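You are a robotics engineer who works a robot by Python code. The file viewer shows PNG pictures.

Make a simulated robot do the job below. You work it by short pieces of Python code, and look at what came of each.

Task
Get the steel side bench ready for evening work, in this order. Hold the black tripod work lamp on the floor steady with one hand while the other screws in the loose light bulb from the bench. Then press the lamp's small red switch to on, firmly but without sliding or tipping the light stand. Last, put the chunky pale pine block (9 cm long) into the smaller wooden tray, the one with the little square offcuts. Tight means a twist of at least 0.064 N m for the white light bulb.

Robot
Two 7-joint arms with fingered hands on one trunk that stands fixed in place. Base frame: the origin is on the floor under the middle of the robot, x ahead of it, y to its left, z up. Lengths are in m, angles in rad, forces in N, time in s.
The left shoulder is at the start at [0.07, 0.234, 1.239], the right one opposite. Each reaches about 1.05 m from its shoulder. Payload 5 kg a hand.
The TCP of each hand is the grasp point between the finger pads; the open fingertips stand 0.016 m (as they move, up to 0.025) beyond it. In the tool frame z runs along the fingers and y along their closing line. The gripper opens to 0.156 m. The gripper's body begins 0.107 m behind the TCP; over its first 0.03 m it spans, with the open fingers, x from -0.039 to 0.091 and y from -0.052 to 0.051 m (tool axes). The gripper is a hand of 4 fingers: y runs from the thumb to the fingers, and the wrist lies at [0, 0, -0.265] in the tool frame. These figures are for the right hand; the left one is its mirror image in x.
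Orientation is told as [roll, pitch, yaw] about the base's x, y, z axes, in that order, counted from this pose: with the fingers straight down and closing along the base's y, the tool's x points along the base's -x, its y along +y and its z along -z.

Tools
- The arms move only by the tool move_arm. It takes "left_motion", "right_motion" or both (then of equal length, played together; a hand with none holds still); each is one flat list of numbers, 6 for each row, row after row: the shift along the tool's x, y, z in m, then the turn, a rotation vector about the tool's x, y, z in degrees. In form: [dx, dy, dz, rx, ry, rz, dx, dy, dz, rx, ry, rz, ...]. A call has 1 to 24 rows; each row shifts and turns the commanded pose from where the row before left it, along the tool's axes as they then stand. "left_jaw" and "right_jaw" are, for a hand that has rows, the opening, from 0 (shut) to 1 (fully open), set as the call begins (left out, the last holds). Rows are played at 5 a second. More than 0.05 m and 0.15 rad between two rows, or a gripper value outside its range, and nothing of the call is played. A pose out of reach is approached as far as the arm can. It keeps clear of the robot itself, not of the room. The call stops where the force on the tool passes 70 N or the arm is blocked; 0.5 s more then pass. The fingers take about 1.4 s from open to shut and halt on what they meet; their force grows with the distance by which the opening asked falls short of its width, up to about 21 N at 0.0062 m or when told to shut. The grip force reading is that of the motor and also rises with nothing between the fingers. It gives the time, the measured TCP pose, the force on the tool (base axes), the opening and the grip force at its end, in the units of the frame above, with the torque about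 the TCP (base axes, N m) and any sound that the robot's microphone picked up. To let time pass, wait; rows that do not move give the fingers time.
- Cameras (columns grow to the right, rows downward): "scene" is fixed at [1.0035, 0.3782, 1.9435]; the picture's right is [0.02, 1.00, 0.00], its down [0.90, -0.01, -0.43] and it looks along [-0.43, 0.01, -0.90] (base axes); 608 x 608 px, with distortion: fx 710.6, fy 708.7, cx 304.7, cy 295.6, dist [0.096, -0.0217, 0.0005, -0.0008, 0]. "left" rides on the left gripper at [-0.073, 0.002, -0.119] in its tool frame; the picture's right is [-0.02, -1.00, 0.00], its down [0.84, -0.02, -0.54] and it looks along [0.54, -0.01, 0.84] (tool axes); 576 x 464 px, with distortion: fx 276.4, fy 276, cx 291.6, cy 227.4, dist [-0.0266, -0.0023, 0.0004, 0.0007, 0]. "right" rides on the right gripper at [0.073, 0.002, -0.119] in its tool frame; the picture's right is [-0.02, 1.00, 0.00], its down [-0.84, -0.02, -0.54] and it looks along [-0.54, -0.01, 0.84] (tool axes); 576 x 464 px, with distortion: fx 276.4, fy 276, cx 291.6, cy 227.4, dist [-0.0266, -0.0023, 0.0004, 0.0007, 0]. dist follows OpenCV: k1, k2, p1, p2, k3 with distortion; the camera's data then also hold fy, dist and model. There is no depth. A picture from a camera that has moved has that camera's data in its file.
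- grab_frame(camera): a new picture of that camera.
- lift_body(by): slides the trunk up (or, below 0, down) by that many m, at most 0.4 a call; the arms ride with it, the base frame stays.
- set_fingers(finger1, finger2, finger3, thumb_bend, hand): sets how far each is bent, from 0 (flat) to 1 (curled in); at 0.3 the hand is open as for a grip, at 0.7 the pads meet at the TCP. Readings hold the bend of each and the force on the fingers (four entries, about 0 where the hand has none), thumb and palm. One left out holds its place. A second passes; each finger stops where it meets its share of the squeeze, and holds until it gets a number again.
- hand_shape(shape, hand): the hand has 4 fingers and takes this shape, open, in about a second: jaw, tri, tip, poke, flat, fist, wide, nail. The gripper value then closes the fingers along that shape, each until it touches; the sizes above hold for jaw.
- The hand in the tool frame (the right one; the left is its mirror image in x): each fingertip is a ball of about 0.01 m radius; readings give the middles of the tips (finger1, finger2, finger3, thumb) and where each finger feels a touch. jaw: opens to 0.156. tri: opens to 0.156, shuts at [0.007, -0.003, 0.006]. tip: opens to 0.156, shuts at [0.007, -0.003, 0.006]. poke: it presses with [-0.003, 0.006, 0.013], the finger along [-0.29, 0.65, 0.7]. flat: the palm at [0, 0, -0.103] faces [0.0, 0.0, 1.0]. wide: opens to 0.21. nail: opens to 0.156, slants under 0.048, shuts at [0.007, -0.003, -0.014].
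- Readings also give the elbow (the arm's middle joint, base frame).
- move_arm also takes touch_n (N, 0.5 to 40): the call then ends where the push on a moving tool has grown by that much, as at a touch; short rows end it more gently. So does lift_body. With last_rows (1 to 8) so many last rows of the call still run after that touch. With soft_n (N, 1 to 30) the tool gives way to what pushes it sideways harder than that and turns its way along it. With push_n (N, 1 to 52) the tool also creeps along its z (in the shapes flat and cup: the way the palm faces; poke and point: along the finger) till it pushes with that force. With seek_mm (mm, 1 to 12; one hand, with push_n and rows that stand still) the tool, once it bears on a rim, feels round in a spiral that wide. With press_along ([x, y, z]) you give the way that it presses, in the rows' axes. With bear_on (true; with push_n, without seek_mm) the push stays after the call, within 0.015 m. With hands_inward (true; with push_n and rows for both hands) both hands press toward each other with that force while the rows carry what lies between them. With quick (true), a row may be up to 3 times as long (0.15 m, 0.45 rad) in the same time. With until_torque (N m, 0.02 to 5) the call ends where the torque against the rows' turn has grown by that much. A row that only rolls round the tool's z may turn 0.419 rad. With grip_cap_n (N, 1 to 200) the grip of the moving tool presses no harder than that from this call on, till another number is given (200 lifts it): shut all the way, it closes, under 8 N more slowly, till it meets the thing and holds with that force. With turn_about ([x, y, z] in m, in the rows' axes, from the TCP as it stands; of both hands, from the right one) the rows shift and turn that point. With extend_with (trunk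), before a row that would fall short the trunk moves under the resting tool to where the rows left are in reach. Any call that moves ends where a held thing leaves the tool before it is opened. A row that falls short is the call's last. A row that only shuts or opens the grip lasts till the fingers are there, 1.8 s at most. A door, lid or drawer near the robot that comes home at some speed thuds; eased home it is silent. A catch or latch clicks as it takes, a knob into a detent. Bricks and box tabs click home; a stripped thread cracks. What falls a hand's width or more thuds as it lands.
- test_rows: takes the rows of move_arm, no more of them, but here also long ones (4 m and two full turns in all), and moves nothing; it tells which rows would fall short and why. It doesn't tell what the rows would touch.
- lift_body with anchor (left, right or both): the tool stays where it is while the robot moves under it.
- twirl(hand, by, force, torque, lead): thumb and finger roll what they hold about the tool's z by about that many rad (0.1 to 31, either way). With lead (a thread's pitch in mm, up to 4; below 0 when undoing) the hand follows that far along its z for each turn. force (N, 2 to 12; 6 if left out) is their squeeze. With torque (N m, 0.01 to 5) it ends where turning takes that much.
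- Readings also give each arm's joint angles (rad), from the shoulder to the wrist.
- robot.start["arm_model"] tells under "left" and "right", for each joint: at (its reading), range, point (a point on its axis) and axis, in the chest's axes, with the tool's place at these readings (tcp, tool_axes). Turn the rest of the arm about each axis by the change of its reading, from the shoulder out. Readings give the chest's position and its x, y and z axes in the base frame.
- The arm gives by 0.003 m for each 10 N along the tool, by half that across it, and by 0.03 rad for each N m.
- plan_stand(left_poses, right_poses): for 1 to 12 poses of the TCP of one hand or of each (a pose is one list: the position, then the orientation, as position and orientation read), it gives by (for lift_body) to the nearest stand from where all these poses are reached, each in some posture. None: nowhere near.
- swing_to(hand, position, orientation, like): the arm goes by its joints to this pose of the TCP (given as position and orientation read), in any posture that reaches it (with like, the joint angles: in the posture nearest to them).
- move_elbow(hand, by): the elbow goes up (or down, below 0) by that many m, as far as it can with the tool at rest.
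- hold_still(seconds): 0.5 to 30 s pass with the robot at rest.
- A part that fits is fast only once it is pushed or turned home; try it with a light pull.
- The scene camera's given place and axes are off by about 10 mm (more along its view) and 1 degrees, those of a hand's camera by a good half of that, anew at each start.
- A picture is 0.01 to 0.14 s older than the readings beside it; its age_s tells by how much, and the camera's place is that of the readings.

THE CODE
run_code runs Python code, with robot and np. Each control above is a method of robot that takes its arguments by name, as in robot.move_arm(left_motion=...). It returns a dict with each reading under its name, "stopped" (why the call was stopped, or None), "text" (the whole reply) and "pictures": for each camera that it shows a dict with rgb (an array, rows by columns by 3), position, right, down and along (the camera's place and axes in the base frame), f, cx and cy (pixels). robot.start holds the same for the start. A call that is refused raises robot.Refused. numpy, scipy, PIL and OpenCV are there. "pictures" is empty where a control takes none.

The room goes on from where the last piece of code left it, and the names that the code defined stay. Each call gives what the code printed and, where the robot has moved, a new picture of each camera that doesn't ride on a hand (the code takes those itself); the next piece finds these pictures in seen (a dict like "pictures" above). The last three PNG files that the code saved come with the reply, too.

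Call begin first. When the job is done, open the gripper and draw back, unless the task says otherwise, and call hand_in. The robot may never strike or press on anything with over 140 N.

Request:
begin()

```text
The code runs in /workdir/runs/start0.
time_s: 0.0
left_position: [0.3842, 0.4186, 1.0699]
left_orientation: [0.0, 0.0, 0.002]
left_ft_force: [0.7, -0.5, 0.4]
left_moment: [0.02, -0.01, 0.01]
left_grip_width: 0.1562
left_grasp_force: 0.0
left_shape: jaw
left_bend: [0.3, 0.3, 0.3, 0.3]
left_finger forces: [0.0, 0.1, 0.0, 0.0, 0.0, 0.0]
left_fingertips: [[-0.0222, 0.0878, 0.0068], [0.0225, 0.0884, 0.007], [0.0217, -0.0884, 0.0064], [-0.0217, -0.0874, 0.0058]]
left_joint angles: [-0.623, 1.237, 1.004, 2.154, -1.613, 2.011, -1.244]
left_elbow: [0.0315, 0.5782, 1.1579]
right_position: [0.6338, 0.0553, 1.0328]
right_orientation: [0.002, 0.0, 0.001]
right_ft_force: [0.5, 0.4, -0.3]
right_moment: [0.04, -0.04, -0.01]
right_grip_width: 0.156
right_grasp_force: 0.1
right_shape: jaw
right_bend: [0.3, 0.3, 0.3, 0.3]
right_finger forces: [0.1, 0.0, 0.0, 0.0, 0.0, 0.1]
right_fingertips: [[0.0218, 0.0873, 0.0059], [-0.0222, 0.0866, 0.0059], [-0.0218, -0.087, 0.0065], [0.0217, -0.0868, 0.0061]]
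right_joint angles: [1.335, 0.26, -1.18, 1.588, 1.335, -1.895, -0.326]
right_elbow: [0.4133, -0.2959, 1.1678]
trunk travel left (down, up): [-0.625, 0.315]
chest position: [-0.0, 0.0007, 1.2395]
chest axes: [[1.0, 0.0, -0.0001], [0.0, 1.0, -0.0002], [0.0001, 0.0002, 1.0]]
at 0 s; pictures: scene
```

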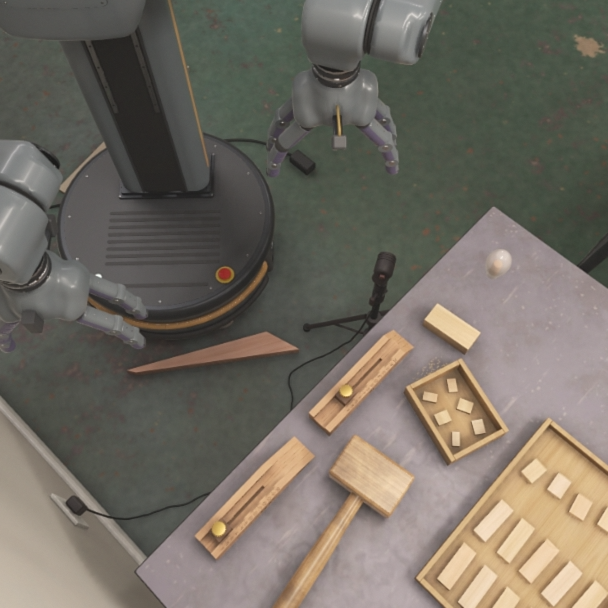

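```python
from PIL import Image
import json
print({k:(v if k not in('pictures','text') else None) for k,v in robot.start.items()})
s=robot.start['pictures']['scene']
print({k:v for k,v in s.items() if k!='rgb'})
Image.fromarray(s['rgb']).resize((1216,1216),Image.LANCZOS).save('scene0.png')
for c in ['left','right']:
    r=robot.grab_frame(camera=c)
    p=r['pictures'][c]
    print({k:v for k,v in p.items() if k!='rgb'})
    Image.fromarray(p['rgb']).save(c+'.png')
```

```text
{'stopped': None, 'text': None, 'time_s': 0.0, 'left_position': [0.3842, 0.4186, 1.0699], 'left_orientation': [0.0, 0.0, 0.002], 'left_ft_force': [0.7, -0.5, 0.4], 'left_moment': [0.02, -0.01, 0.01], 'left_grip_width': 0.1562, 'left_grasp_force': 0.0, 'left_shape': 'jaw', 'left_bend': [0.3, 0.3, 0.3, 0.3], 'left_finger forces': [0.0, 0.1, 0.0, 0.0, 0.0, 0.0], 'left_fingertips': [[-0.0222, 0.0878, 0.0068], [0.0225, 0.0884, 0.007], [0.0217, -0.0884, 0.0064], [-0.0217, -0.0874, 0.0058]], 'left_joint angles': [-0.623, 1.237, 1.004, 2.154, -1.613, 2.011, -1.244], 'left_elbow': [0.0315, 0.5782, 1.1579], 'right_position': [0.6338, 0.0553, 1.0328], 'right_orientation': [0.002, 0.0, 0.001], 'right_ft_force': [0.5, 0.4, -0.3], 'right_moment': [0.04, -0.04, -0.01], 'right_grip_width': 0.156, 'right_grasp_force': 0.1, 'right_shape': 'jaw', 'right_bend': [0.3, 0.3, 0.3, 0.3], 'right_finger forces': [0.1, 0.0, 0.0, 0.0, 0.0, 0.1], 'right_fingertips': [[0.0218, 0.0873, 0.0059], [-0.0222, 0.0866, 0.0059], [-0.0218, -0.087, 0.0065], [0.0217, -0.0868, 0.0061]], 'right_joint angles': [1.335, 0.26, -1.18, 1.588, 1.335, -1.895, -0.326], 'right_elbow': [0.4133, -0.2959, 1.1678], 'trunk travel left (down, up)': [-0.625, 0.315], 'chest position': [-0.0, 0.0007, 1.2395], 'chest axes': [[1.0, 0.0, -0.0001], [0.0, 1.0, -0.0002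], [0.0001, 0.0002, 1.0]], 'pictures': None, 'arm_model': {'left': {'at': [-0.62308, 1.23726, 1.00426, 2.15426, -1.61234, 2.00992, -1.24529], 'range': [[-1.15192, 2.96706], [-0.40143, 2.56563], [-2.56563, 2.56563], [0.03491, 2.51327], [-2.86234, 2.86234], [-2.00713, 2.00713], [-3.00197, 3.00197]], 'point': [[0.0698, 0.1567, 0.0001], [0.0698, 0.2333, 0.0001], [0.0497, 0.333, -0.0279], [0.0323, 0.5745, -0.0823], [0.1593, 0.5661, -0.026], [0.3839, 0.4185, 0.0963], [0.3839, 0.4185, 0.0413]], 'axis': [[0.0, -1.0, -0.0002], [0.8121, 0.0001, -0.5835], [0.191, -0.9449, 0.2657], [0.3893, -0.1756, -0.9042], [-0.8573, 0.29, -0.4254], [0.3205, 0.9473, 0.0], [-0.0002, 0.0001, 1.0]], 'slides': [False, False, False, False, False, False, False], 'tcp': [0.384, 0.4185, -0.1683], 'tool_axes': [[-1.0, 0.0006, -0.0002], [0.0006, 1.0, -0.0001], [0.0002, -0.0001, -1.0]]}, 'right': {'at': [1.33465, 0.26023, -1.17967, 1.58773, 1.33588, -1.8956, -0.3269], 'range': [[-1.15192, 2.96706], [-0.40143, 2.56563], [-2.56563, 2.56563], [0.03491, 2.51327], [-2.86234, 2.86234], [-2.00713, 2.00713], [-3.00197, 3.00197]], 'point': [[0.0698, -0.1572, 0.0001], [0.0698, -0.2338, 0.0], [0.1689, -0.261, -0.0238], [0.4105, -0.2949, -0.0691], [0.4827, -0.1815, -0.0332], [0.6344, 0.0546, 0.0585], [0.6344, 0.0546, 0.0035]], 'axis': [[0.0, -1.0, -0.0002], [-0.2339, 0.0002, -0.9723], [0.9395, -0.2573, -0.2261], [0.1209, -0.3685, 0.9217], [0.3045, 0.8975, 0.3189], [0.947, -0.3212, -0.0001], [-0.0001, -0.0002, -1.0]], 'slides': [False, False, False, False, False, False, False], 'tcp': [0.6344, 0.0546, -0.2061], 'tool_axes': [[-1.0, 0.0002, 0.0001], [0.0002, 1.0, -0.0002], [-0.0001, -0.0002, -1.0]]}}}
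{'position': array([1.0035, 0.3782, 1.9435]), 'right': array([0.0166, 0.9999, 0.    ]), 'down': array([ 0.9048, -0.015 , -0.4256]), 'along': array([-0.4255,  0.0071, -0.9049]), 'f': 710.6, 'cx': 304.7, 'cy': 295.6, 'fy': 708.7, 'dist': array([ 0.096 , -0.0217,  0.0005, -0.0008,  0.    ]), 'model': 'radial', 'age_s': 0.113}
{'position': array([0.4579, 0.4219, 1.1901]), 'right': array([ 2.300e-02, -9.997e-01, -3.000e-04]), 'down': array([-0.838 , -0.0195,  0.5453]), 'along': array([-0.5451, -0.0122, -0.8382]), 'f': 276.4, 'cx': 291.6, 'cy': 227.4, 'fy': 276.0, 'dist': array([-0.0266, -0.0023,  0.0004,  0.0007,  0.    ]), 'model': 'radial', 'age_s': 0.128}
{'position': array([0.5625, 0.0562, 1.1513]), 'right': array([ 0.0241,  0.9997, -0.0011]), 'down': array([ 0.8379, -0.0195,  0.5455]), 'along': array([ 0.5453, -0.014 , -0.8382]), 'f': 276.4, 'cx': 291.6, 'cy': 227.4, 'fy': 276.0, 'dist': array([-0.0266, -0.0023,  0.0004,  0.0007,  0.    ]), 'model': 'radial', 'age_s': 0.104}
at 0 s; pictures: scene0.png, left.png, right.png
```

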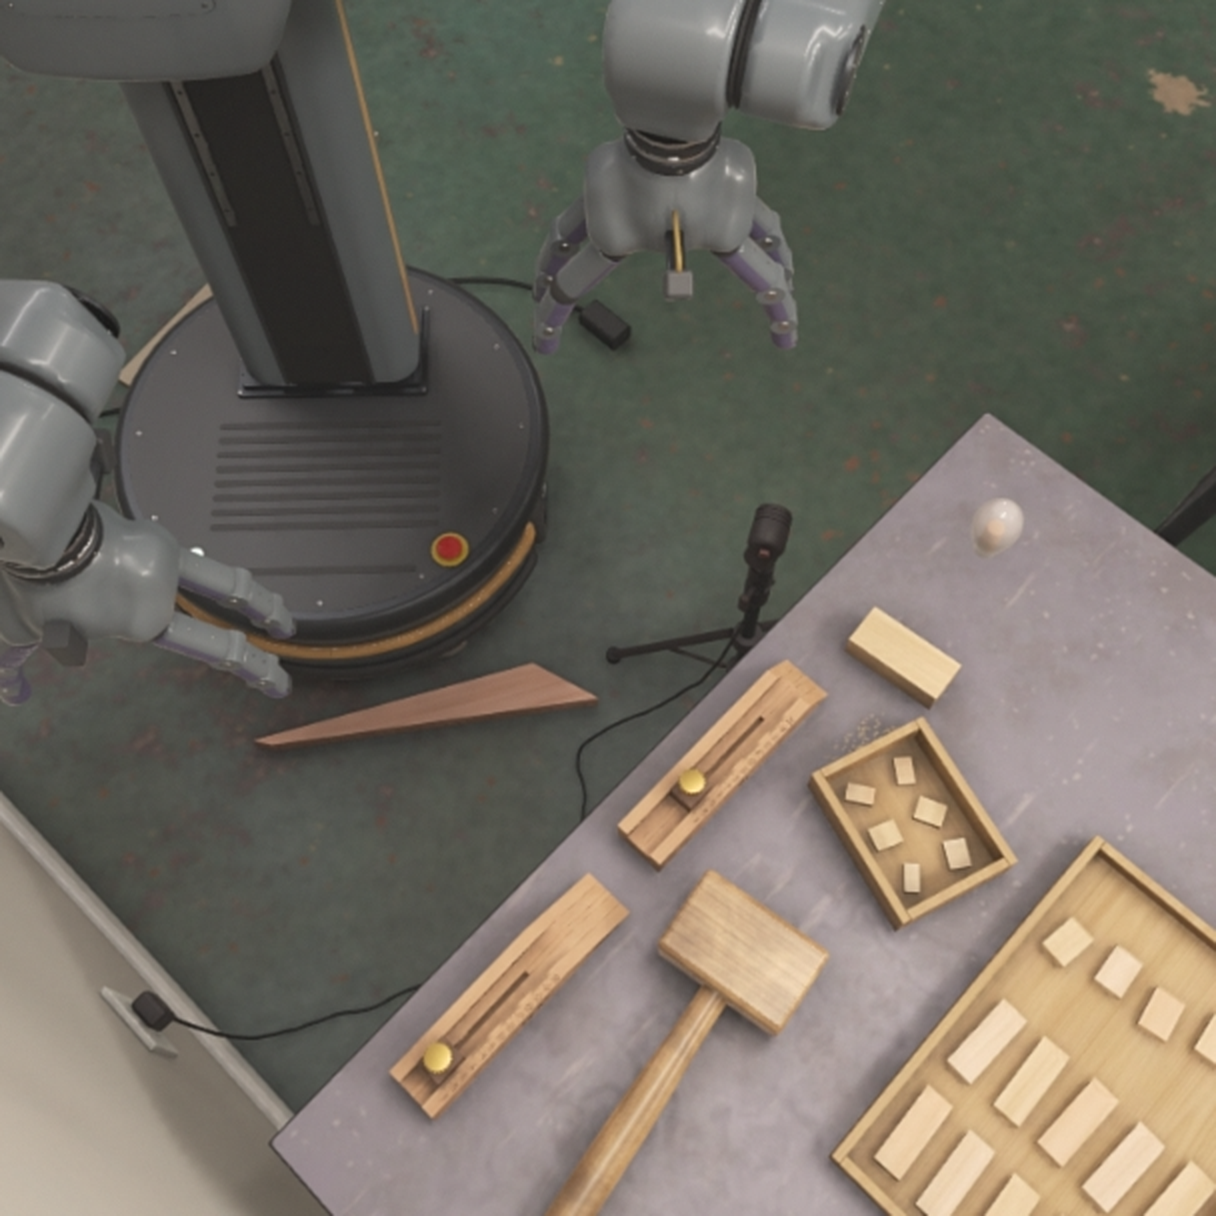

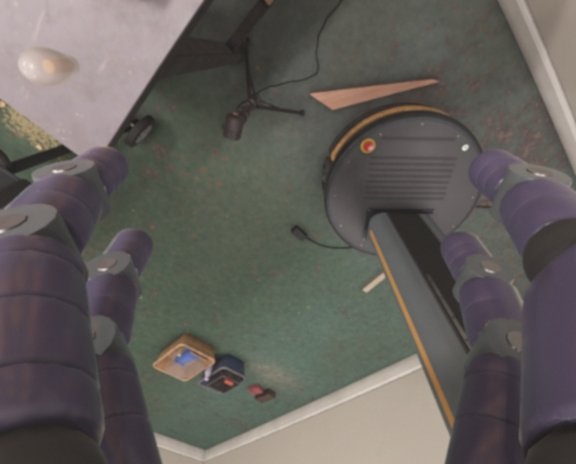

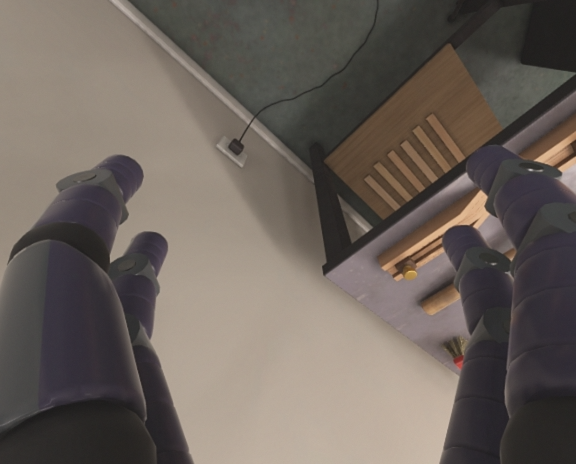

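```python
import cv2
from scipy.spatial.transform import Rotation as Rot
def K(p): return np.array([[p['f'],0,p['cx']],[0,p['fy'],p['cy']],[0,0,1]])
def ray(p,u,v):
    x=cv2.undistortPoints(np.array([[[u,v]]],float),K(p),np.array(p['dist'],float))[0,0]
    d=p['right']*x[0]+p['down']*x[1]+p['along']
    return np.array(p['position']),d/np.linalg.norm(d)
def proj(p,X):
    X=np.atleast_2d(np.array(X,float))-p['position']
    C=np.stack([X@p['right'],X@p['down'],X@p['along']],1)
    return cv2.projectPoints(C,np.zeros(3),np.zeros(3),K(p),np.array(p['dist'],float))[0].reshape(-1,2)
def tri(*obs):
    A=np.zeros((3,3));b=np.zeros(3);rs=[]
    for p,u,v in obs:
        o,d=ray(p,u,v);M=np.eye(3)-np.outer(d,d);A+=M;b+=M@o;rs.append((o,M))
    X=np.linalg.solve(A,b)
    return X,[round(float(np.linalg.norm(M@(X-o))),4) for o,M in rs]
def onz(p,u,v,z):
    o,d=ray(p,u,v);return o+d*(z-o[2])/d[2]
def crop(p,u,v,h,name,sc=None,w=None):
    w=w or h
    im=Image.fromarray(p['rgb']).crop((u-w,v-h,u+w,v+h))
    sc=sc or int(800/(2*max(h,w)))
    im.resize((2*w*sc,2*h*sc),Image.BICUBIC).save(name)
    print(name,'origin',u-w,v-h,'scale',sc)
def grab(c,name=None):
    p=robot.grab_frame(camera=c)['pictures'][c]
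    if name: Image.fromarray(p['rgb']).resize((p['rgb'].shape[1]*2,p['rgb'].shape[0]*2),Image.BICUBIC).save(name)
    return p
np.set_printoptions(precision=4,suppress=True)
S0=robot.start['pictures']['scene']; L0=grab('left'); R0=grab('right')
print('lamp',tri((S0,386,257),(L0,232,134)))
print('bulb',tri((S0,498,262),(L0,42,65)))
print('foot',tri((S0,307,327),(L0,303,113)))
print('corner',tri((S0,493,207),(L0,86,161)))
crop(S0,360,300,70,'a.png'); crop(L0,260,100,60,'b.png'); crop(S0,498,262,30,'c.png')
```

```text
lamp (array([0.3145, 0.5454, 0.6503]), [0.0123, 0.0123])
bulb (array([0.4343, 0.7168, 0.8374]), [0.0119, 0.0119])
foot (array([0.2821, 0.3884, 0.2192]), [0.0081, 0.0081])
corner (array([0.3019, 0.7354, 0.7995]), [0.0137, 0.0137])
a.png origin 290 230 scale 5
b.png origin 200 40 scale 6
c.png origin 468 232 scale 13
at 0 s; pictures: a.png, b.png, c.png
```

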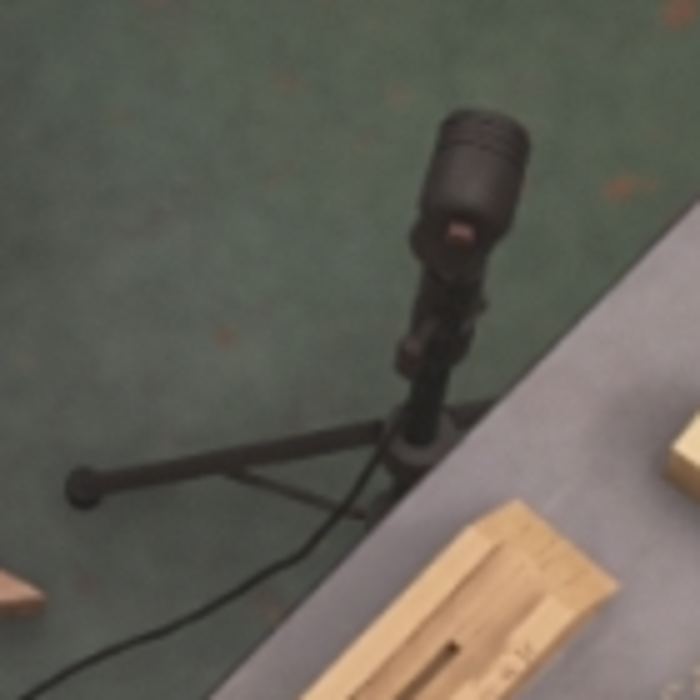

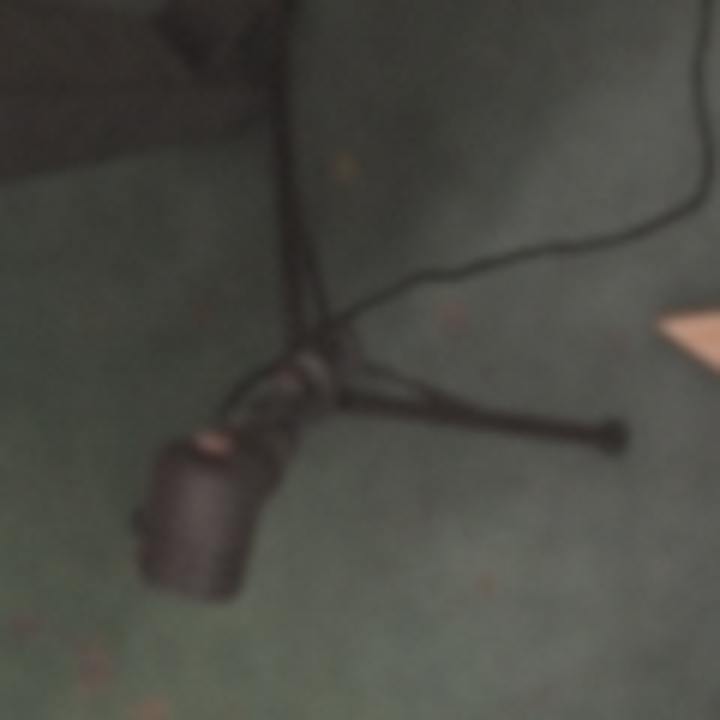

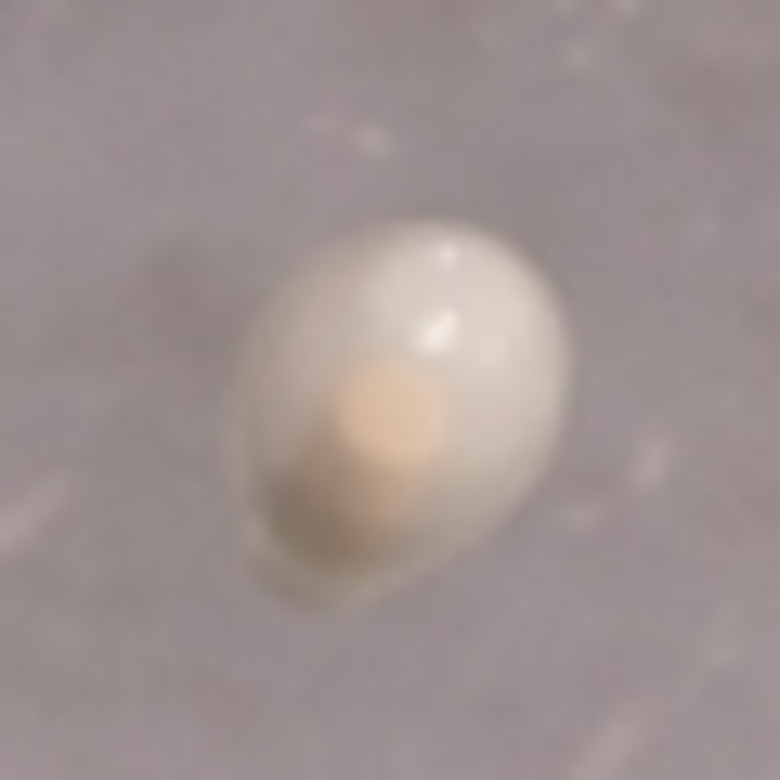

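```python
R0m=np.diag([-1.,1,-1])
def o2R(o): return Rot.from_euler('xyz',o).as_matrix()@R0m
def R2o(R): return Rot.from_matrix(R@R0m).as_euler('xyz')
ST={}
def upd(r):
    for k,v in r.items():
        if k not in('pictures',): ST[k]=v
    return r
upd(robot.start)
def pose(h): return np.array(ST[h+'_position']),o2R(ST[h+'_orientation'])
def rows_to(P0,R_0,P1,R1,step=0.04,ang=0.12,n=None):
    rv=Rot.from_matrix(R_0.T@R1).as_rotvec()
    if n is None: n=max(1,int(np.ceil(max(np.linalg.norm(P1-P0)/step,np.linalg.norm(rv)/ang))))
    rows=[];R=R_0.copy();dR=Rot.from_rotvec(rv/n).as_matrix()
    for i in range(n):
        rows.append(list(R.T@(P1-P0)/n)+list(np.degrees(rv/n)));R=R@dR
    return rows
def flat(rows): return [float(x) for r in rows for x in r]
def rep(h,r=None):
    print(h,'t',ST['time_s'],'stop',ST['stopped'],'P',ST[h+'_position'],'o',ST[h+'_orientation'],'F',ST[h+'_ft_force'],'M',ST[h+'_moment'],'w',ST[h+'_grip_width'],'g',ST[h+'_grasp_force'],'ff',ST[h+'_finger forces'],'elbow',ST[h+'_elbow'],'q',ST[h+'_joint angles'])
    for ln in ST['text'].split('\n'):
        k=ln.split(':')[0]
        if k not in ST and not ln.startswith('at '): print('  >>',ln)
def go(h,P=None,R=None,step=0.04,ang=0.12,jaw=None,quiet=False,**kw):
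    P0,R_0=pose(h)
    P=P0 if P is None else np.array(P,float); R=R_0 if R is None else R
    rows=rows_to(P0,R_0,P,R,step,ang)
    for i in range(0,len(rows),24):
        a={h+'_motion':flat(rows[i:i+24])}
        if jaw is not None: a[h+'_jaw']=jaw
        r=upd(robot.move_arm(**a,**kw))
        if r['stopped']: break
    if not quiet: rep(h)
    return r
def test(h,P,R):
    P0,R_0=pose(h)
    rows=rows_to(P0,R_0,np.array(P,float),R,step=0.08,ang=0.25)
    r=robot.test_rows(**{h+'_motion':flat(rows)})
    print(r['text'])
def toolR(z,xhint):
    z=np.array(z,float);z/=np.linalg.norm(z);x=np.array(xhint,float);x-=z*(x@z);x/=np.linalg.norm(x)
    return np.stack([x,np.cross(z,x),z],1)
print(onz(S0,307,327,0.01),onz(L0,303,113,0.01))
go('left',[0.40,0.60,1.07])
L1=grab('left','l1.png')
go('left',[0.55,0.62,1.07])
L2=grab('left','l2.png')
```

```text
[0.1969 0.3984 0.01  ] [0.2419 0.3716 0.01  ]
left t 1.5 stop None P [0.4019, 0.6015, 1.072] o [-0.005, 0.001, -0.002] F [0.2, 0.9, 0.1] M [0.04, 0.02, -0.02] w 0.1562 g 0.1 ff [0.0, 0.1, 0.0, 0.0, 0.0, 0.0] elbow [0.017, 0.5748, 1.1636] q [-0.757, 1.216, 1.194, 1.754, -1.765, 2.007, -1.733]
left t 2.8 stop None P [0.5462, 0.6215, 1.0693] o [-0.001, 0.008, 0.001] F [0.1, 0.9, 0.5] M [-0.01, 0.03, -0.02] w 0.1562 g 0.1 ff [0.1, 0.1, 0.0, 0.0, 0.0, 0.0] elbow [0.1295, 0.5793, 1.2732] q [-0.794, 1.682, 0.925, 1.3, -1.529, 1.723, -1.752]
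at 3 s; pictures: scene, l1.png, l2.png
```

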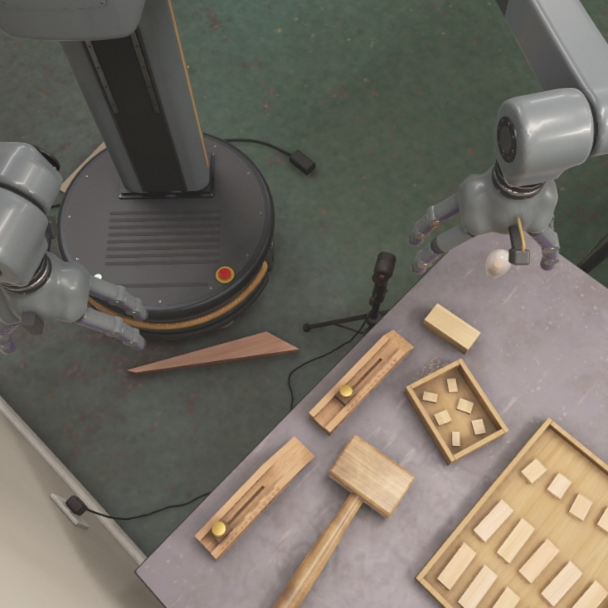

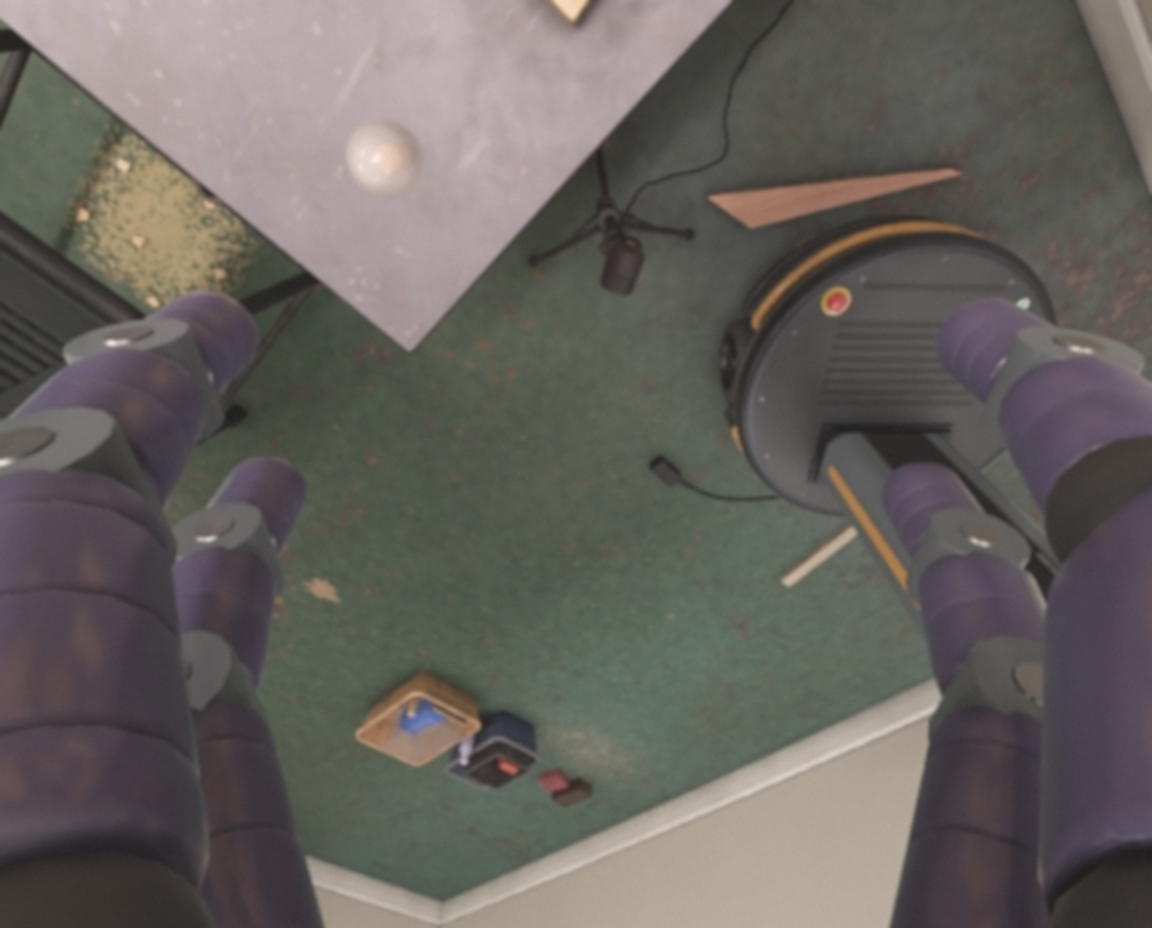

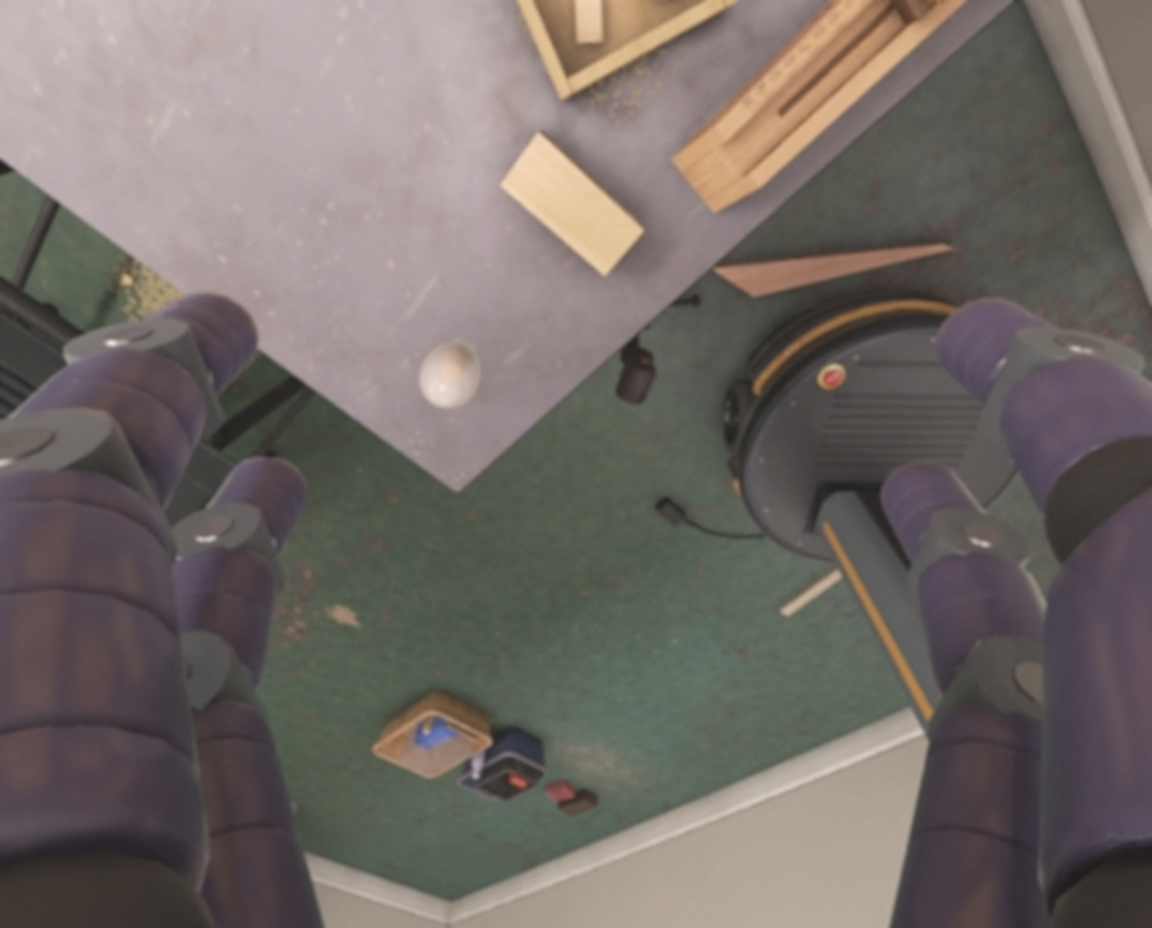

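```python
print('lamp',tri((L0,232,128),(L1,311,134),(L2,318,189)))
print('bulb',tri((L0,42,65),(L1,191.5,78.5),(L2,224.5,188)))
print('foot',tri((L0,303,113),(L1,345,117),(L2,348,150)))
print('corner',tri((L1,205.5,175.5),(L2,229,246)))
print('foot2',onz(L1,267,130,0.01))
print('block',tri((L1,287,12),(L2,302,137)))
go('left',[0.30,0.62,1.07])
test('left',[0.2,0.55,0.95],Rot.from_euler('y',-50,degrees=True).as_matrix()@R0m)
test('left',[0.2,0.55,0.95],Rot.from_euler('z',180,degrees=True).as_matrix()@R0m)
test('left',[0.2,0.55,0.95],Rot.from_euler('z',-170,degrees=True).as_matrix()@R0m)
test('left',[0.2,0.55,0.95],Rot.from_euler('z',90,degrees=True).as_matrix()@R0m)
```

```text
lamp (array([0.3096, 0.5504, 0.5417]), [0.007, 0.0008, 0.0064])
bulb (array([0.4431, 0.7188, 0.8183]), [0.0023, 0.0017, 0.0026])
foot (array([ 0.242 ,  0.3682, -0.0104]), [0.0046, 0.001, 0.005])
corner (array([0.2992, 0.7351, 0.7685]), [0.0015, 0.0015])
foot2 [0.1876 0.6915 0.01  ]
block (array([0.5135, 0.606 , 0.7905]), [0.0009, 0.0009])
left t 4.7 stop None P [0.3019, 0.6217, 1.0681] o [0.002, -0.005, -0.001] F [0.1, -0.4, -0.3] M [-0.01, -0.07, 0.0] w 0.1562 g 0.1 ff [0.0, 0.1, 0.0, 0.0, 0.0, 0.0] elbow [-0.0775, 0.5433, 1.1533] q [-1.049, 0.974, 1.515, 1.902, -1.735, 2.016, -1.868]
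every row is in reach
left fingertips at the last pose, as now bent (base frame): [[0.218, 0.634, 0.963], [0.19, 0.634, 0.929], [0.19, 0.458, 0.93], [0.218, 0.458, 0.963]]
left hand would fall short: row 5, 6, 7, 8, 9, 10, 11, 12, 13 (row 5: joint 1, 7 at its end (1 is at the shoulder); short by 0.003 m and 0.052 rad; another posture of the arm reaches the last pose; with extend_with the robot looks for a place from which the rows are in reach)
left fingertips at the last pose, as now bent (base frame): [[0.178, 0.458, 0.944], [0.222, 0.458, 0.944], [0.221, 0.634, 0.944], [0.177, 0.634, 0.944]]
left hand would fall short: row 5, 6, 7, 8, 9, 10, 11, 12 (row 5: joint 1, 7 at its end (1 is at the shoulder); short by 0.005 m and 0.087 rad; another posture of the arm reaches the last pose; with extend_with the robot looks for a place from which the rows are in reach)
left fingertips at the last pose, as now bent (base frame): [[0.193, 0.455, 0.945], [0.236, 0.463, 0.944], [0.206, 0.636, 0.944], [0.162, 0.629, 0.944]]
every row is in reach
left fingertips at the last pose, as now bent (base frame): [[0.111, 0.568, 0.945], [0.111, 0.524, 0.945], [0.287, 0.524, 0.944], [0.287, 0.568, 0.944]]
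at 5 s; pictures: scene
```

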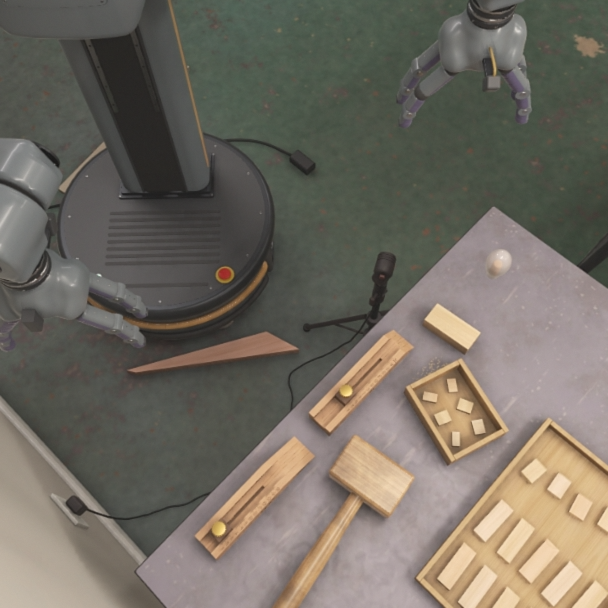

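```python
print(onz(S0,136,572,0.765),onz(S0,493,207,0.765),onz(S0,608,288,0.765))
def Rz(a): return Rot.from_euler('z',a,degrees=True).as_matrix()
def Ry(a): return Rot.from_euler('y',a,degrees=True).as_matrix()
def Rx(a): return Rot.from_euler('x',a,degrees=True).as_matrix()
go('left',[0.22,0.62,1.0],Rz(90)@R0m)
L3=grab('left','l3.png')
test('left',[0.15,0.62,0.9],Rz(160)@R0m)
print(robot.plan_stand(left_poses=[[0.15,0.62,0.7,0,0,2.8]])['text'])
```

```text
[0.9117 0.1228 0.765 ] [0.2657 0.7545 0.765 ] [0.4431 0.9379 0.765 ]
left t 7.9 stop None P [0.2189, 0.6167, 0.9998] o [0.0, 0.0, 1.574] F [0.2, -0.3, 0.2] M [0.01, -0.01, 0.02] w 0.1562 g 0.1 ff [0.0, 0.0, 0.0, 0.0, 0.0, 0.1] elbow [-0.1442, 0.4735, 1.0959] q [-0.988, 0.661, 1.466, 2.058, -1.871, 2.009, -0.463]
every row is in reach
left fingertips at the last pose, as now bent (base frame): [[0.099, 0.544, 0.895], [0.14, 0.529, 0.894], [0.201, 0.694, 0.894], [0.16, 0.709, 0.894]]
by: 0.0
at 8 s; pictures: scene, l3.png
```

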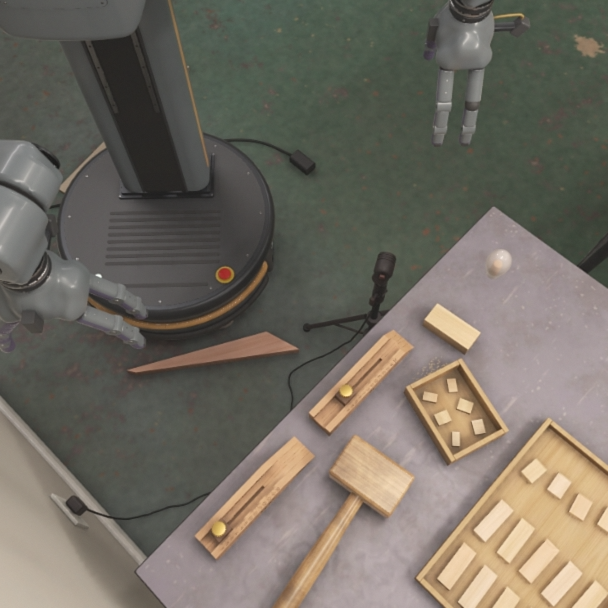

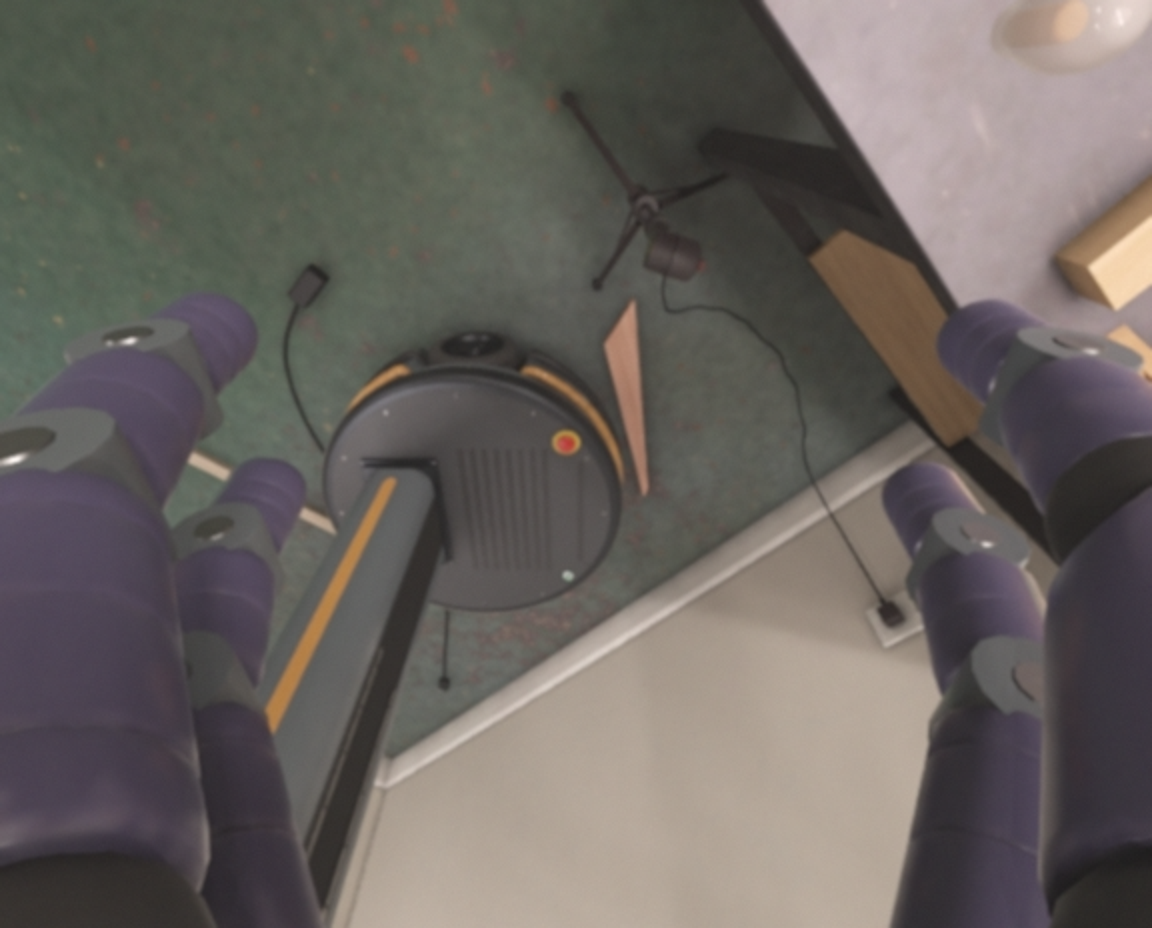

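```python
go('left',[0.15,0.62,0.9],Rz(160)@R0m)
go('left',[0.13,0.60,0.70],Rz(160)@R0m)
L4=grab('left','l4.png')
print(proj(L4,[0.31,0.55,0.54]))
```

```text
left t 10.4 stop None P [0.1503, 0.6212, 0.8978] o [0.005, 0.003, 2.792] F [0.4, 0.0, 0.2] M [0.0, 0.0, -0.03] w 0.1562 g 0.1 ff [0.0, 0.0, 0.1, 0.1, 0.0, 0.0] elbow [-0.1748, 0.3809, 1.0288] q [-0.887, 0.34, 1.374, 2.103, -2.112, 1.932, 0.489]
left t 11.8 stop None P [0.1293, 0.5982, 0.7042] o [0.003, -0.003, 2.789] F [0.1, 0.0, -0.8] M [-0.01, 0.0, 0.02] w 0.1562 g 0.0 ff [0.0, 0.0, 0.0, 0.0, 0.0, 0.0] elbow [-0.1834, 0.3142, 1.0033] q [-0.867, 0.143, 1.061, 1.953, -2.353, 1.541, 0.372]
[[299.6614 273.416 ]]
at 12 s; pictures: scene, l4.png
```

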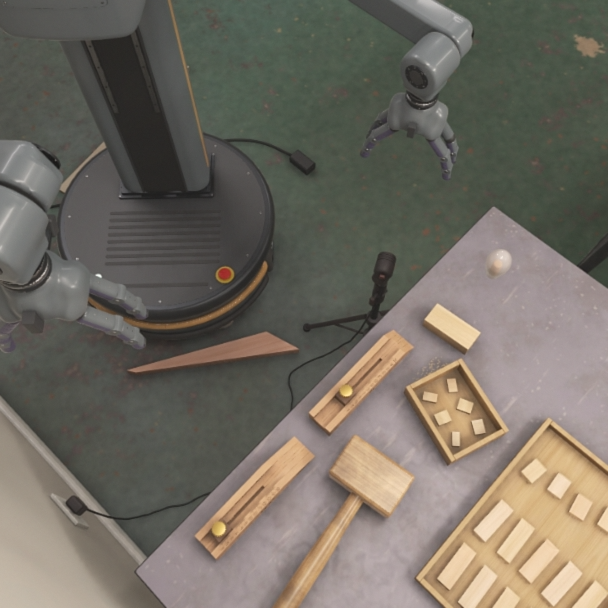

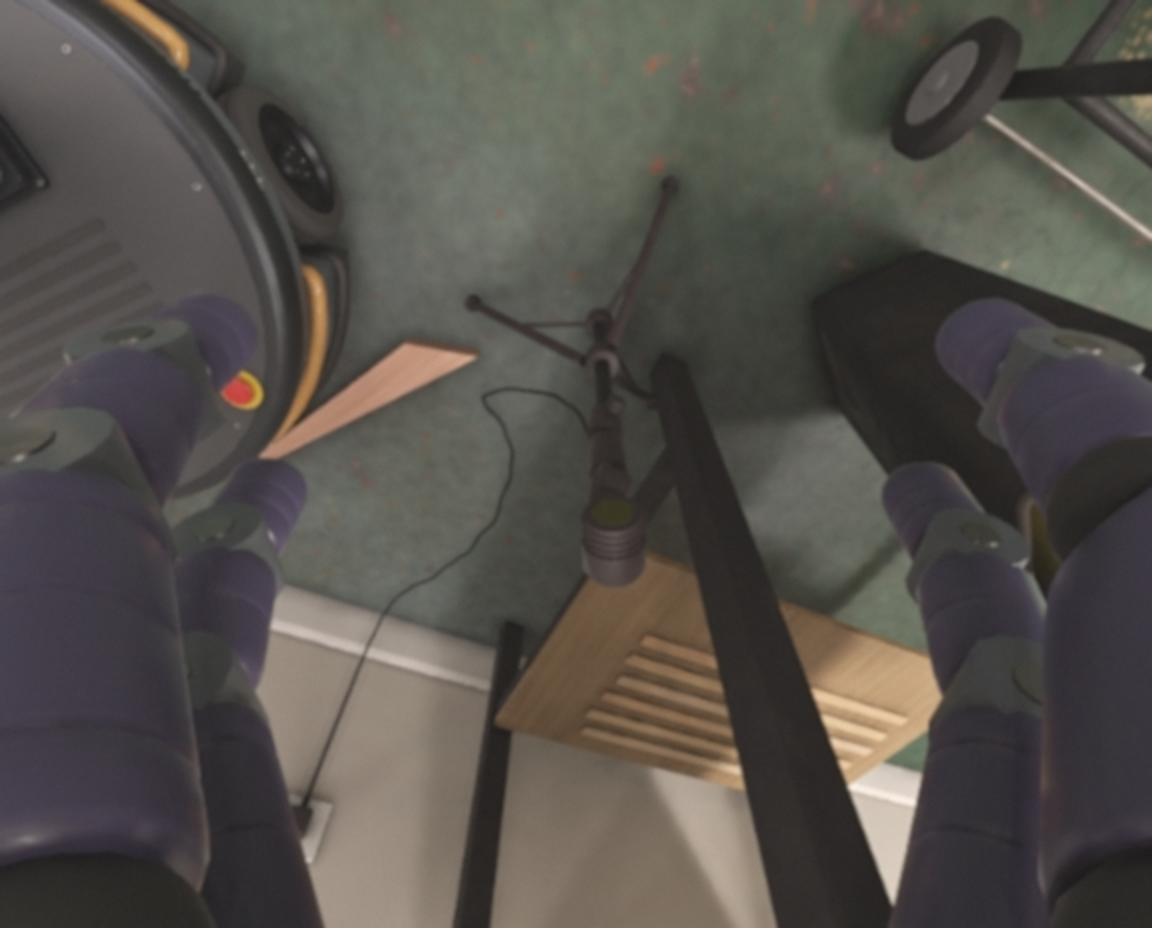

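```python
def crop(p,u,v,h,name,sc=None,w=None,gamma=1.0,gain=1.0):
    w=w or h;u=int(u);v=int(v)
    a=np.clip(((p['rgb']/255.)*gain)**gamma,0,1)
    im=Image.fromarray((a*255).astype('uint8')).crop((u-w,v-h,u+w,v+h))
    sc=sc or int(900/(2*max(h,w)))
    im.resize((2*w*sc,2*h*sc),Image.BICUBIC).save(name)
    print(name,'origin',u-w,v-h,'scale',sc)
def grabavg(c,n=4):
    ps=[grab(c) for i in range(n)]
    p=dict(ps[-1]);p['rgb']=np.mean([q['rgb'].astype(float) for q in ps],0).round().astype('uint8')
    p['P'],p['R']=pose(c) if c!='scene' else (None,None)
    return p
AM=robot.start['arm_model']
def fk(h,q,chest=None,allp=False):
    m=AM[h];T=np.eye(4);pts=[];axs=[]
    for i in range(7):
        a=np.array(m['axis'][i]);a=a/np.linalg.norm(a);p=np.array(m['point'][i])
        pts.append(T[:3,:3]@p+T[:3,3]);axs.append(T[:3,:3]@a)
        Rr=Rot.from_rotvec(a*(q[i]-m['at'][i])).as_matrix();Ti=np.eye(4);Ti[:3,:3]=Rr;Ti[:3,3]=p-Rr@p
        T=T@Ti
    c=np.array(ST['chest position'] if chest is None else chest)
    P=T[:3,:3]@np.array(m['tcp'])+T[:3,3]+c
    R=T[:3,:3]@np.array(m['tool_axes']).T
    if allp: return P,R,np.array(pts)+c,np.array(axs)
    return P,R
print(fk('left',ST['left_joint angles'],allp=True),pose('left'))
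L4=grabavg('left')
crop(L4,305,230,80,'a.png',gain=1.8,gamma=0.9)
crop(L3,335,115,50,'b.png',gain=1.8,gamma=0.9)
```

```text
(array([0.1311, 0.5989, 0.7027]), array([[ 0.9385, -0.3452, -0.0028],
       [-0.3452, -0.9385,  0.    ],
       [-0.0026,  0.0009, -1.    ]]), array([[ 0.0708,  0.1575,  1.2385],
       [ 0.0708,  0.2341,  1.2385],
       [-0.0088,  0.2492,  1.1709],
       [-0.1809,  0.3126,  1.0038],
       [-0.1092,  0.4288,  0.9765],
       [ 0.1319,  0.5989,  0.9673],
       [ 0.1318,  0.5989,  0.9123]]), array([[ 0.    , -1.    , -0.0002],
       [ 0.6471,  0.0001, -0.7624],
       [ 0.7546, -0.1426,  0.6405],
       [ 0.5119, -0.4829, -0.7105],
       [-0.6624, -0.7485,  0.0316],
       [-0.7488,  0.6628,  0.0021],
       [ 0.0028, -0.    ,  1.    ]])) (array([0.1293, 0.5982, 0.7042]), array([[ 0.9385, -0.3453, -0.0039],
       [-0.3453, -0.9385, -0.0018],
       [-0.003 ,  0.003 , -1.    ]]))
a.png origin 225 150 scale 5
b.png origin 285 65 scale 9
at 12 s; pictures: a.png, b.png
```

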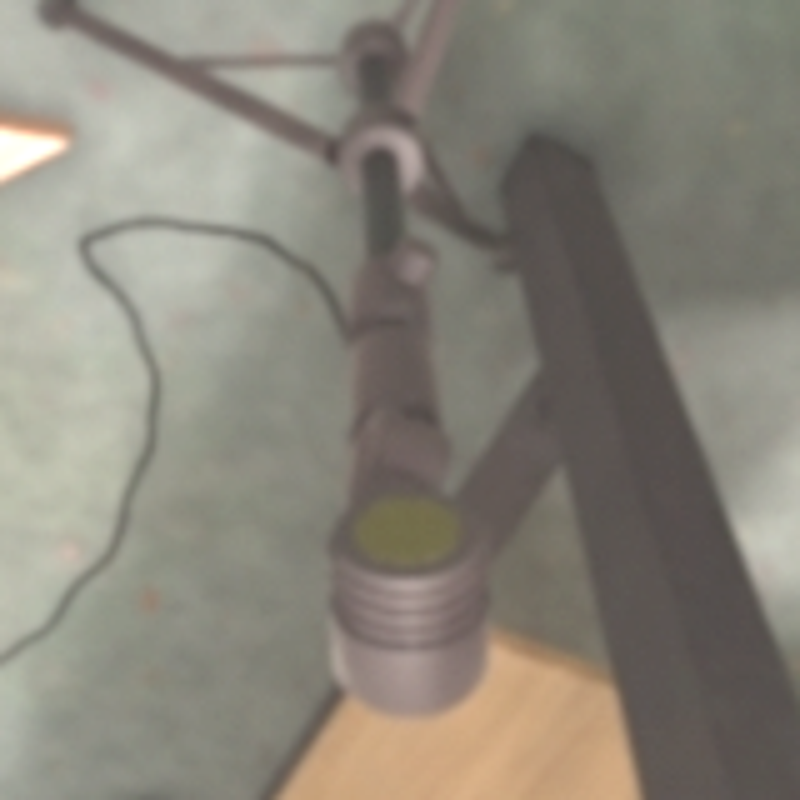

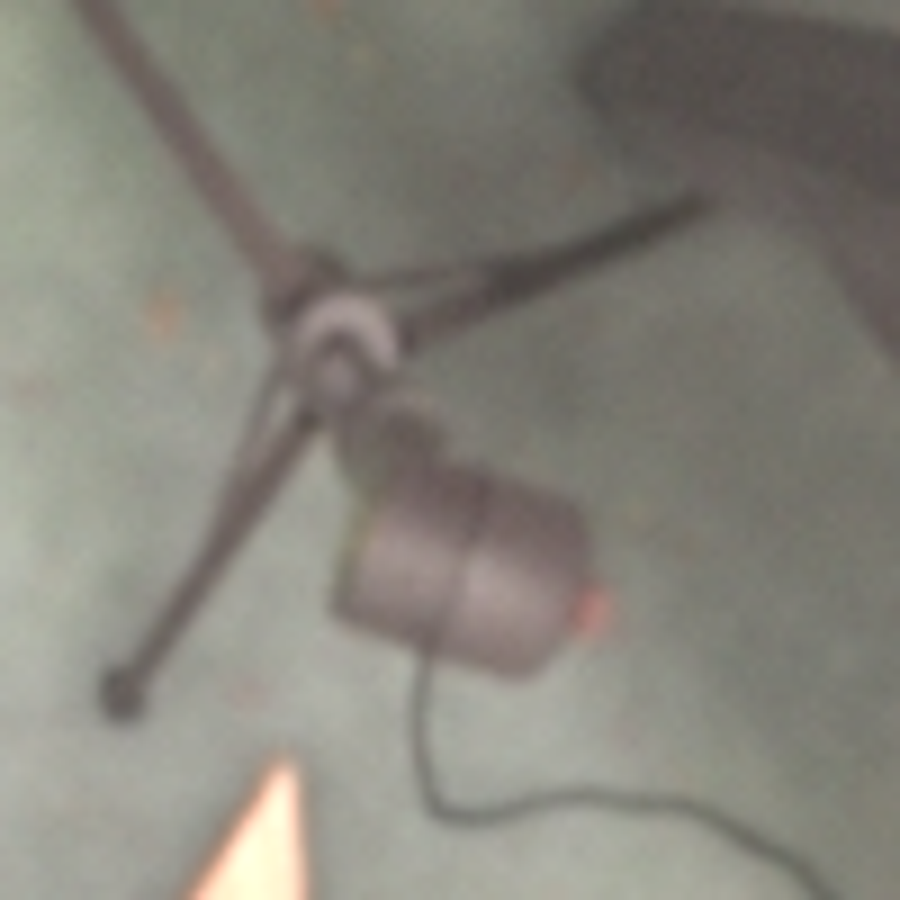

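```python
print('wall',onz(S0,0,396,0.08),onz(S0,146,560,0.08), onz(L3,192,392,0.0),onz(L3,460,210,0.0), onz(L1,220,451,0),onz(L1,465,342,0))
print('leg',onz(L4,333,178,0),onz(L3,352,72,0))
print('wheel',onz(L4,478,45,0.08),'blackbox',onz(L4,407,152,0),onz(L4,460,127,0))
print('front',tri((L4,225+408/5,150+531/5),(L3,285+352/9,65+550/9)))
print('switch',tri((L3,285+595/9,65+612/9),(L0,200+213/6,40+441/6),(L1,315,121)))
go('left',[0.19,0.59,0.64],Rz(160)@R0m)
L5=grabavg('left')
u,v=proj(L5,[0.31,0.55,0.52])[0]
crop(L5,u,v,80,'a.png',gain=1.8,gamma=0.9)
```

```text
wall [ 0.4105 -0.4253  0.08  ] [ 0.8323 -0.0042  0.08  ] [-0.5224 -1.6334  0.    ] [1.0228 0.0834 0.    ] [-3.358   1.3263  0.    ] [-1.2724 -0.7015 -0.    ]
leg [0.4301 0.6356 0.    ] [0.4354 0.6318 0.    ]
wheel [0.1834 1.0306 0.08  ] blackbox [0.4201 0.8691 0.    ] [0.394  1.0248 0.    ]
front (array([0.288 , 0.5639, 0.5361]), [0.0031, 0.0031])
switch (array([0.3398, 0.5458, 0.545 ]), [0.006, 0.0048, 0.0022])
left t 12.9 stop None P [0.1904, 0.5891, 0.637] o [0.003, -0.005, 2.789] F [-0.1, 0.3, -0.9] M [-0.07, 0.01, -0.02] w 0.1562 g 0.1 ff [0.0, 0.0, 0.1, 0.0, 0.1, 0.0] elbow [-0.1396, 0.3279, 0.9732] q [-0.724, 0.202, 0.904, 1.817, -2.48, 1.47, 0.44]
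a.png origin 212 181 scale 5
at 13 s; pictures: scene, a.png
```

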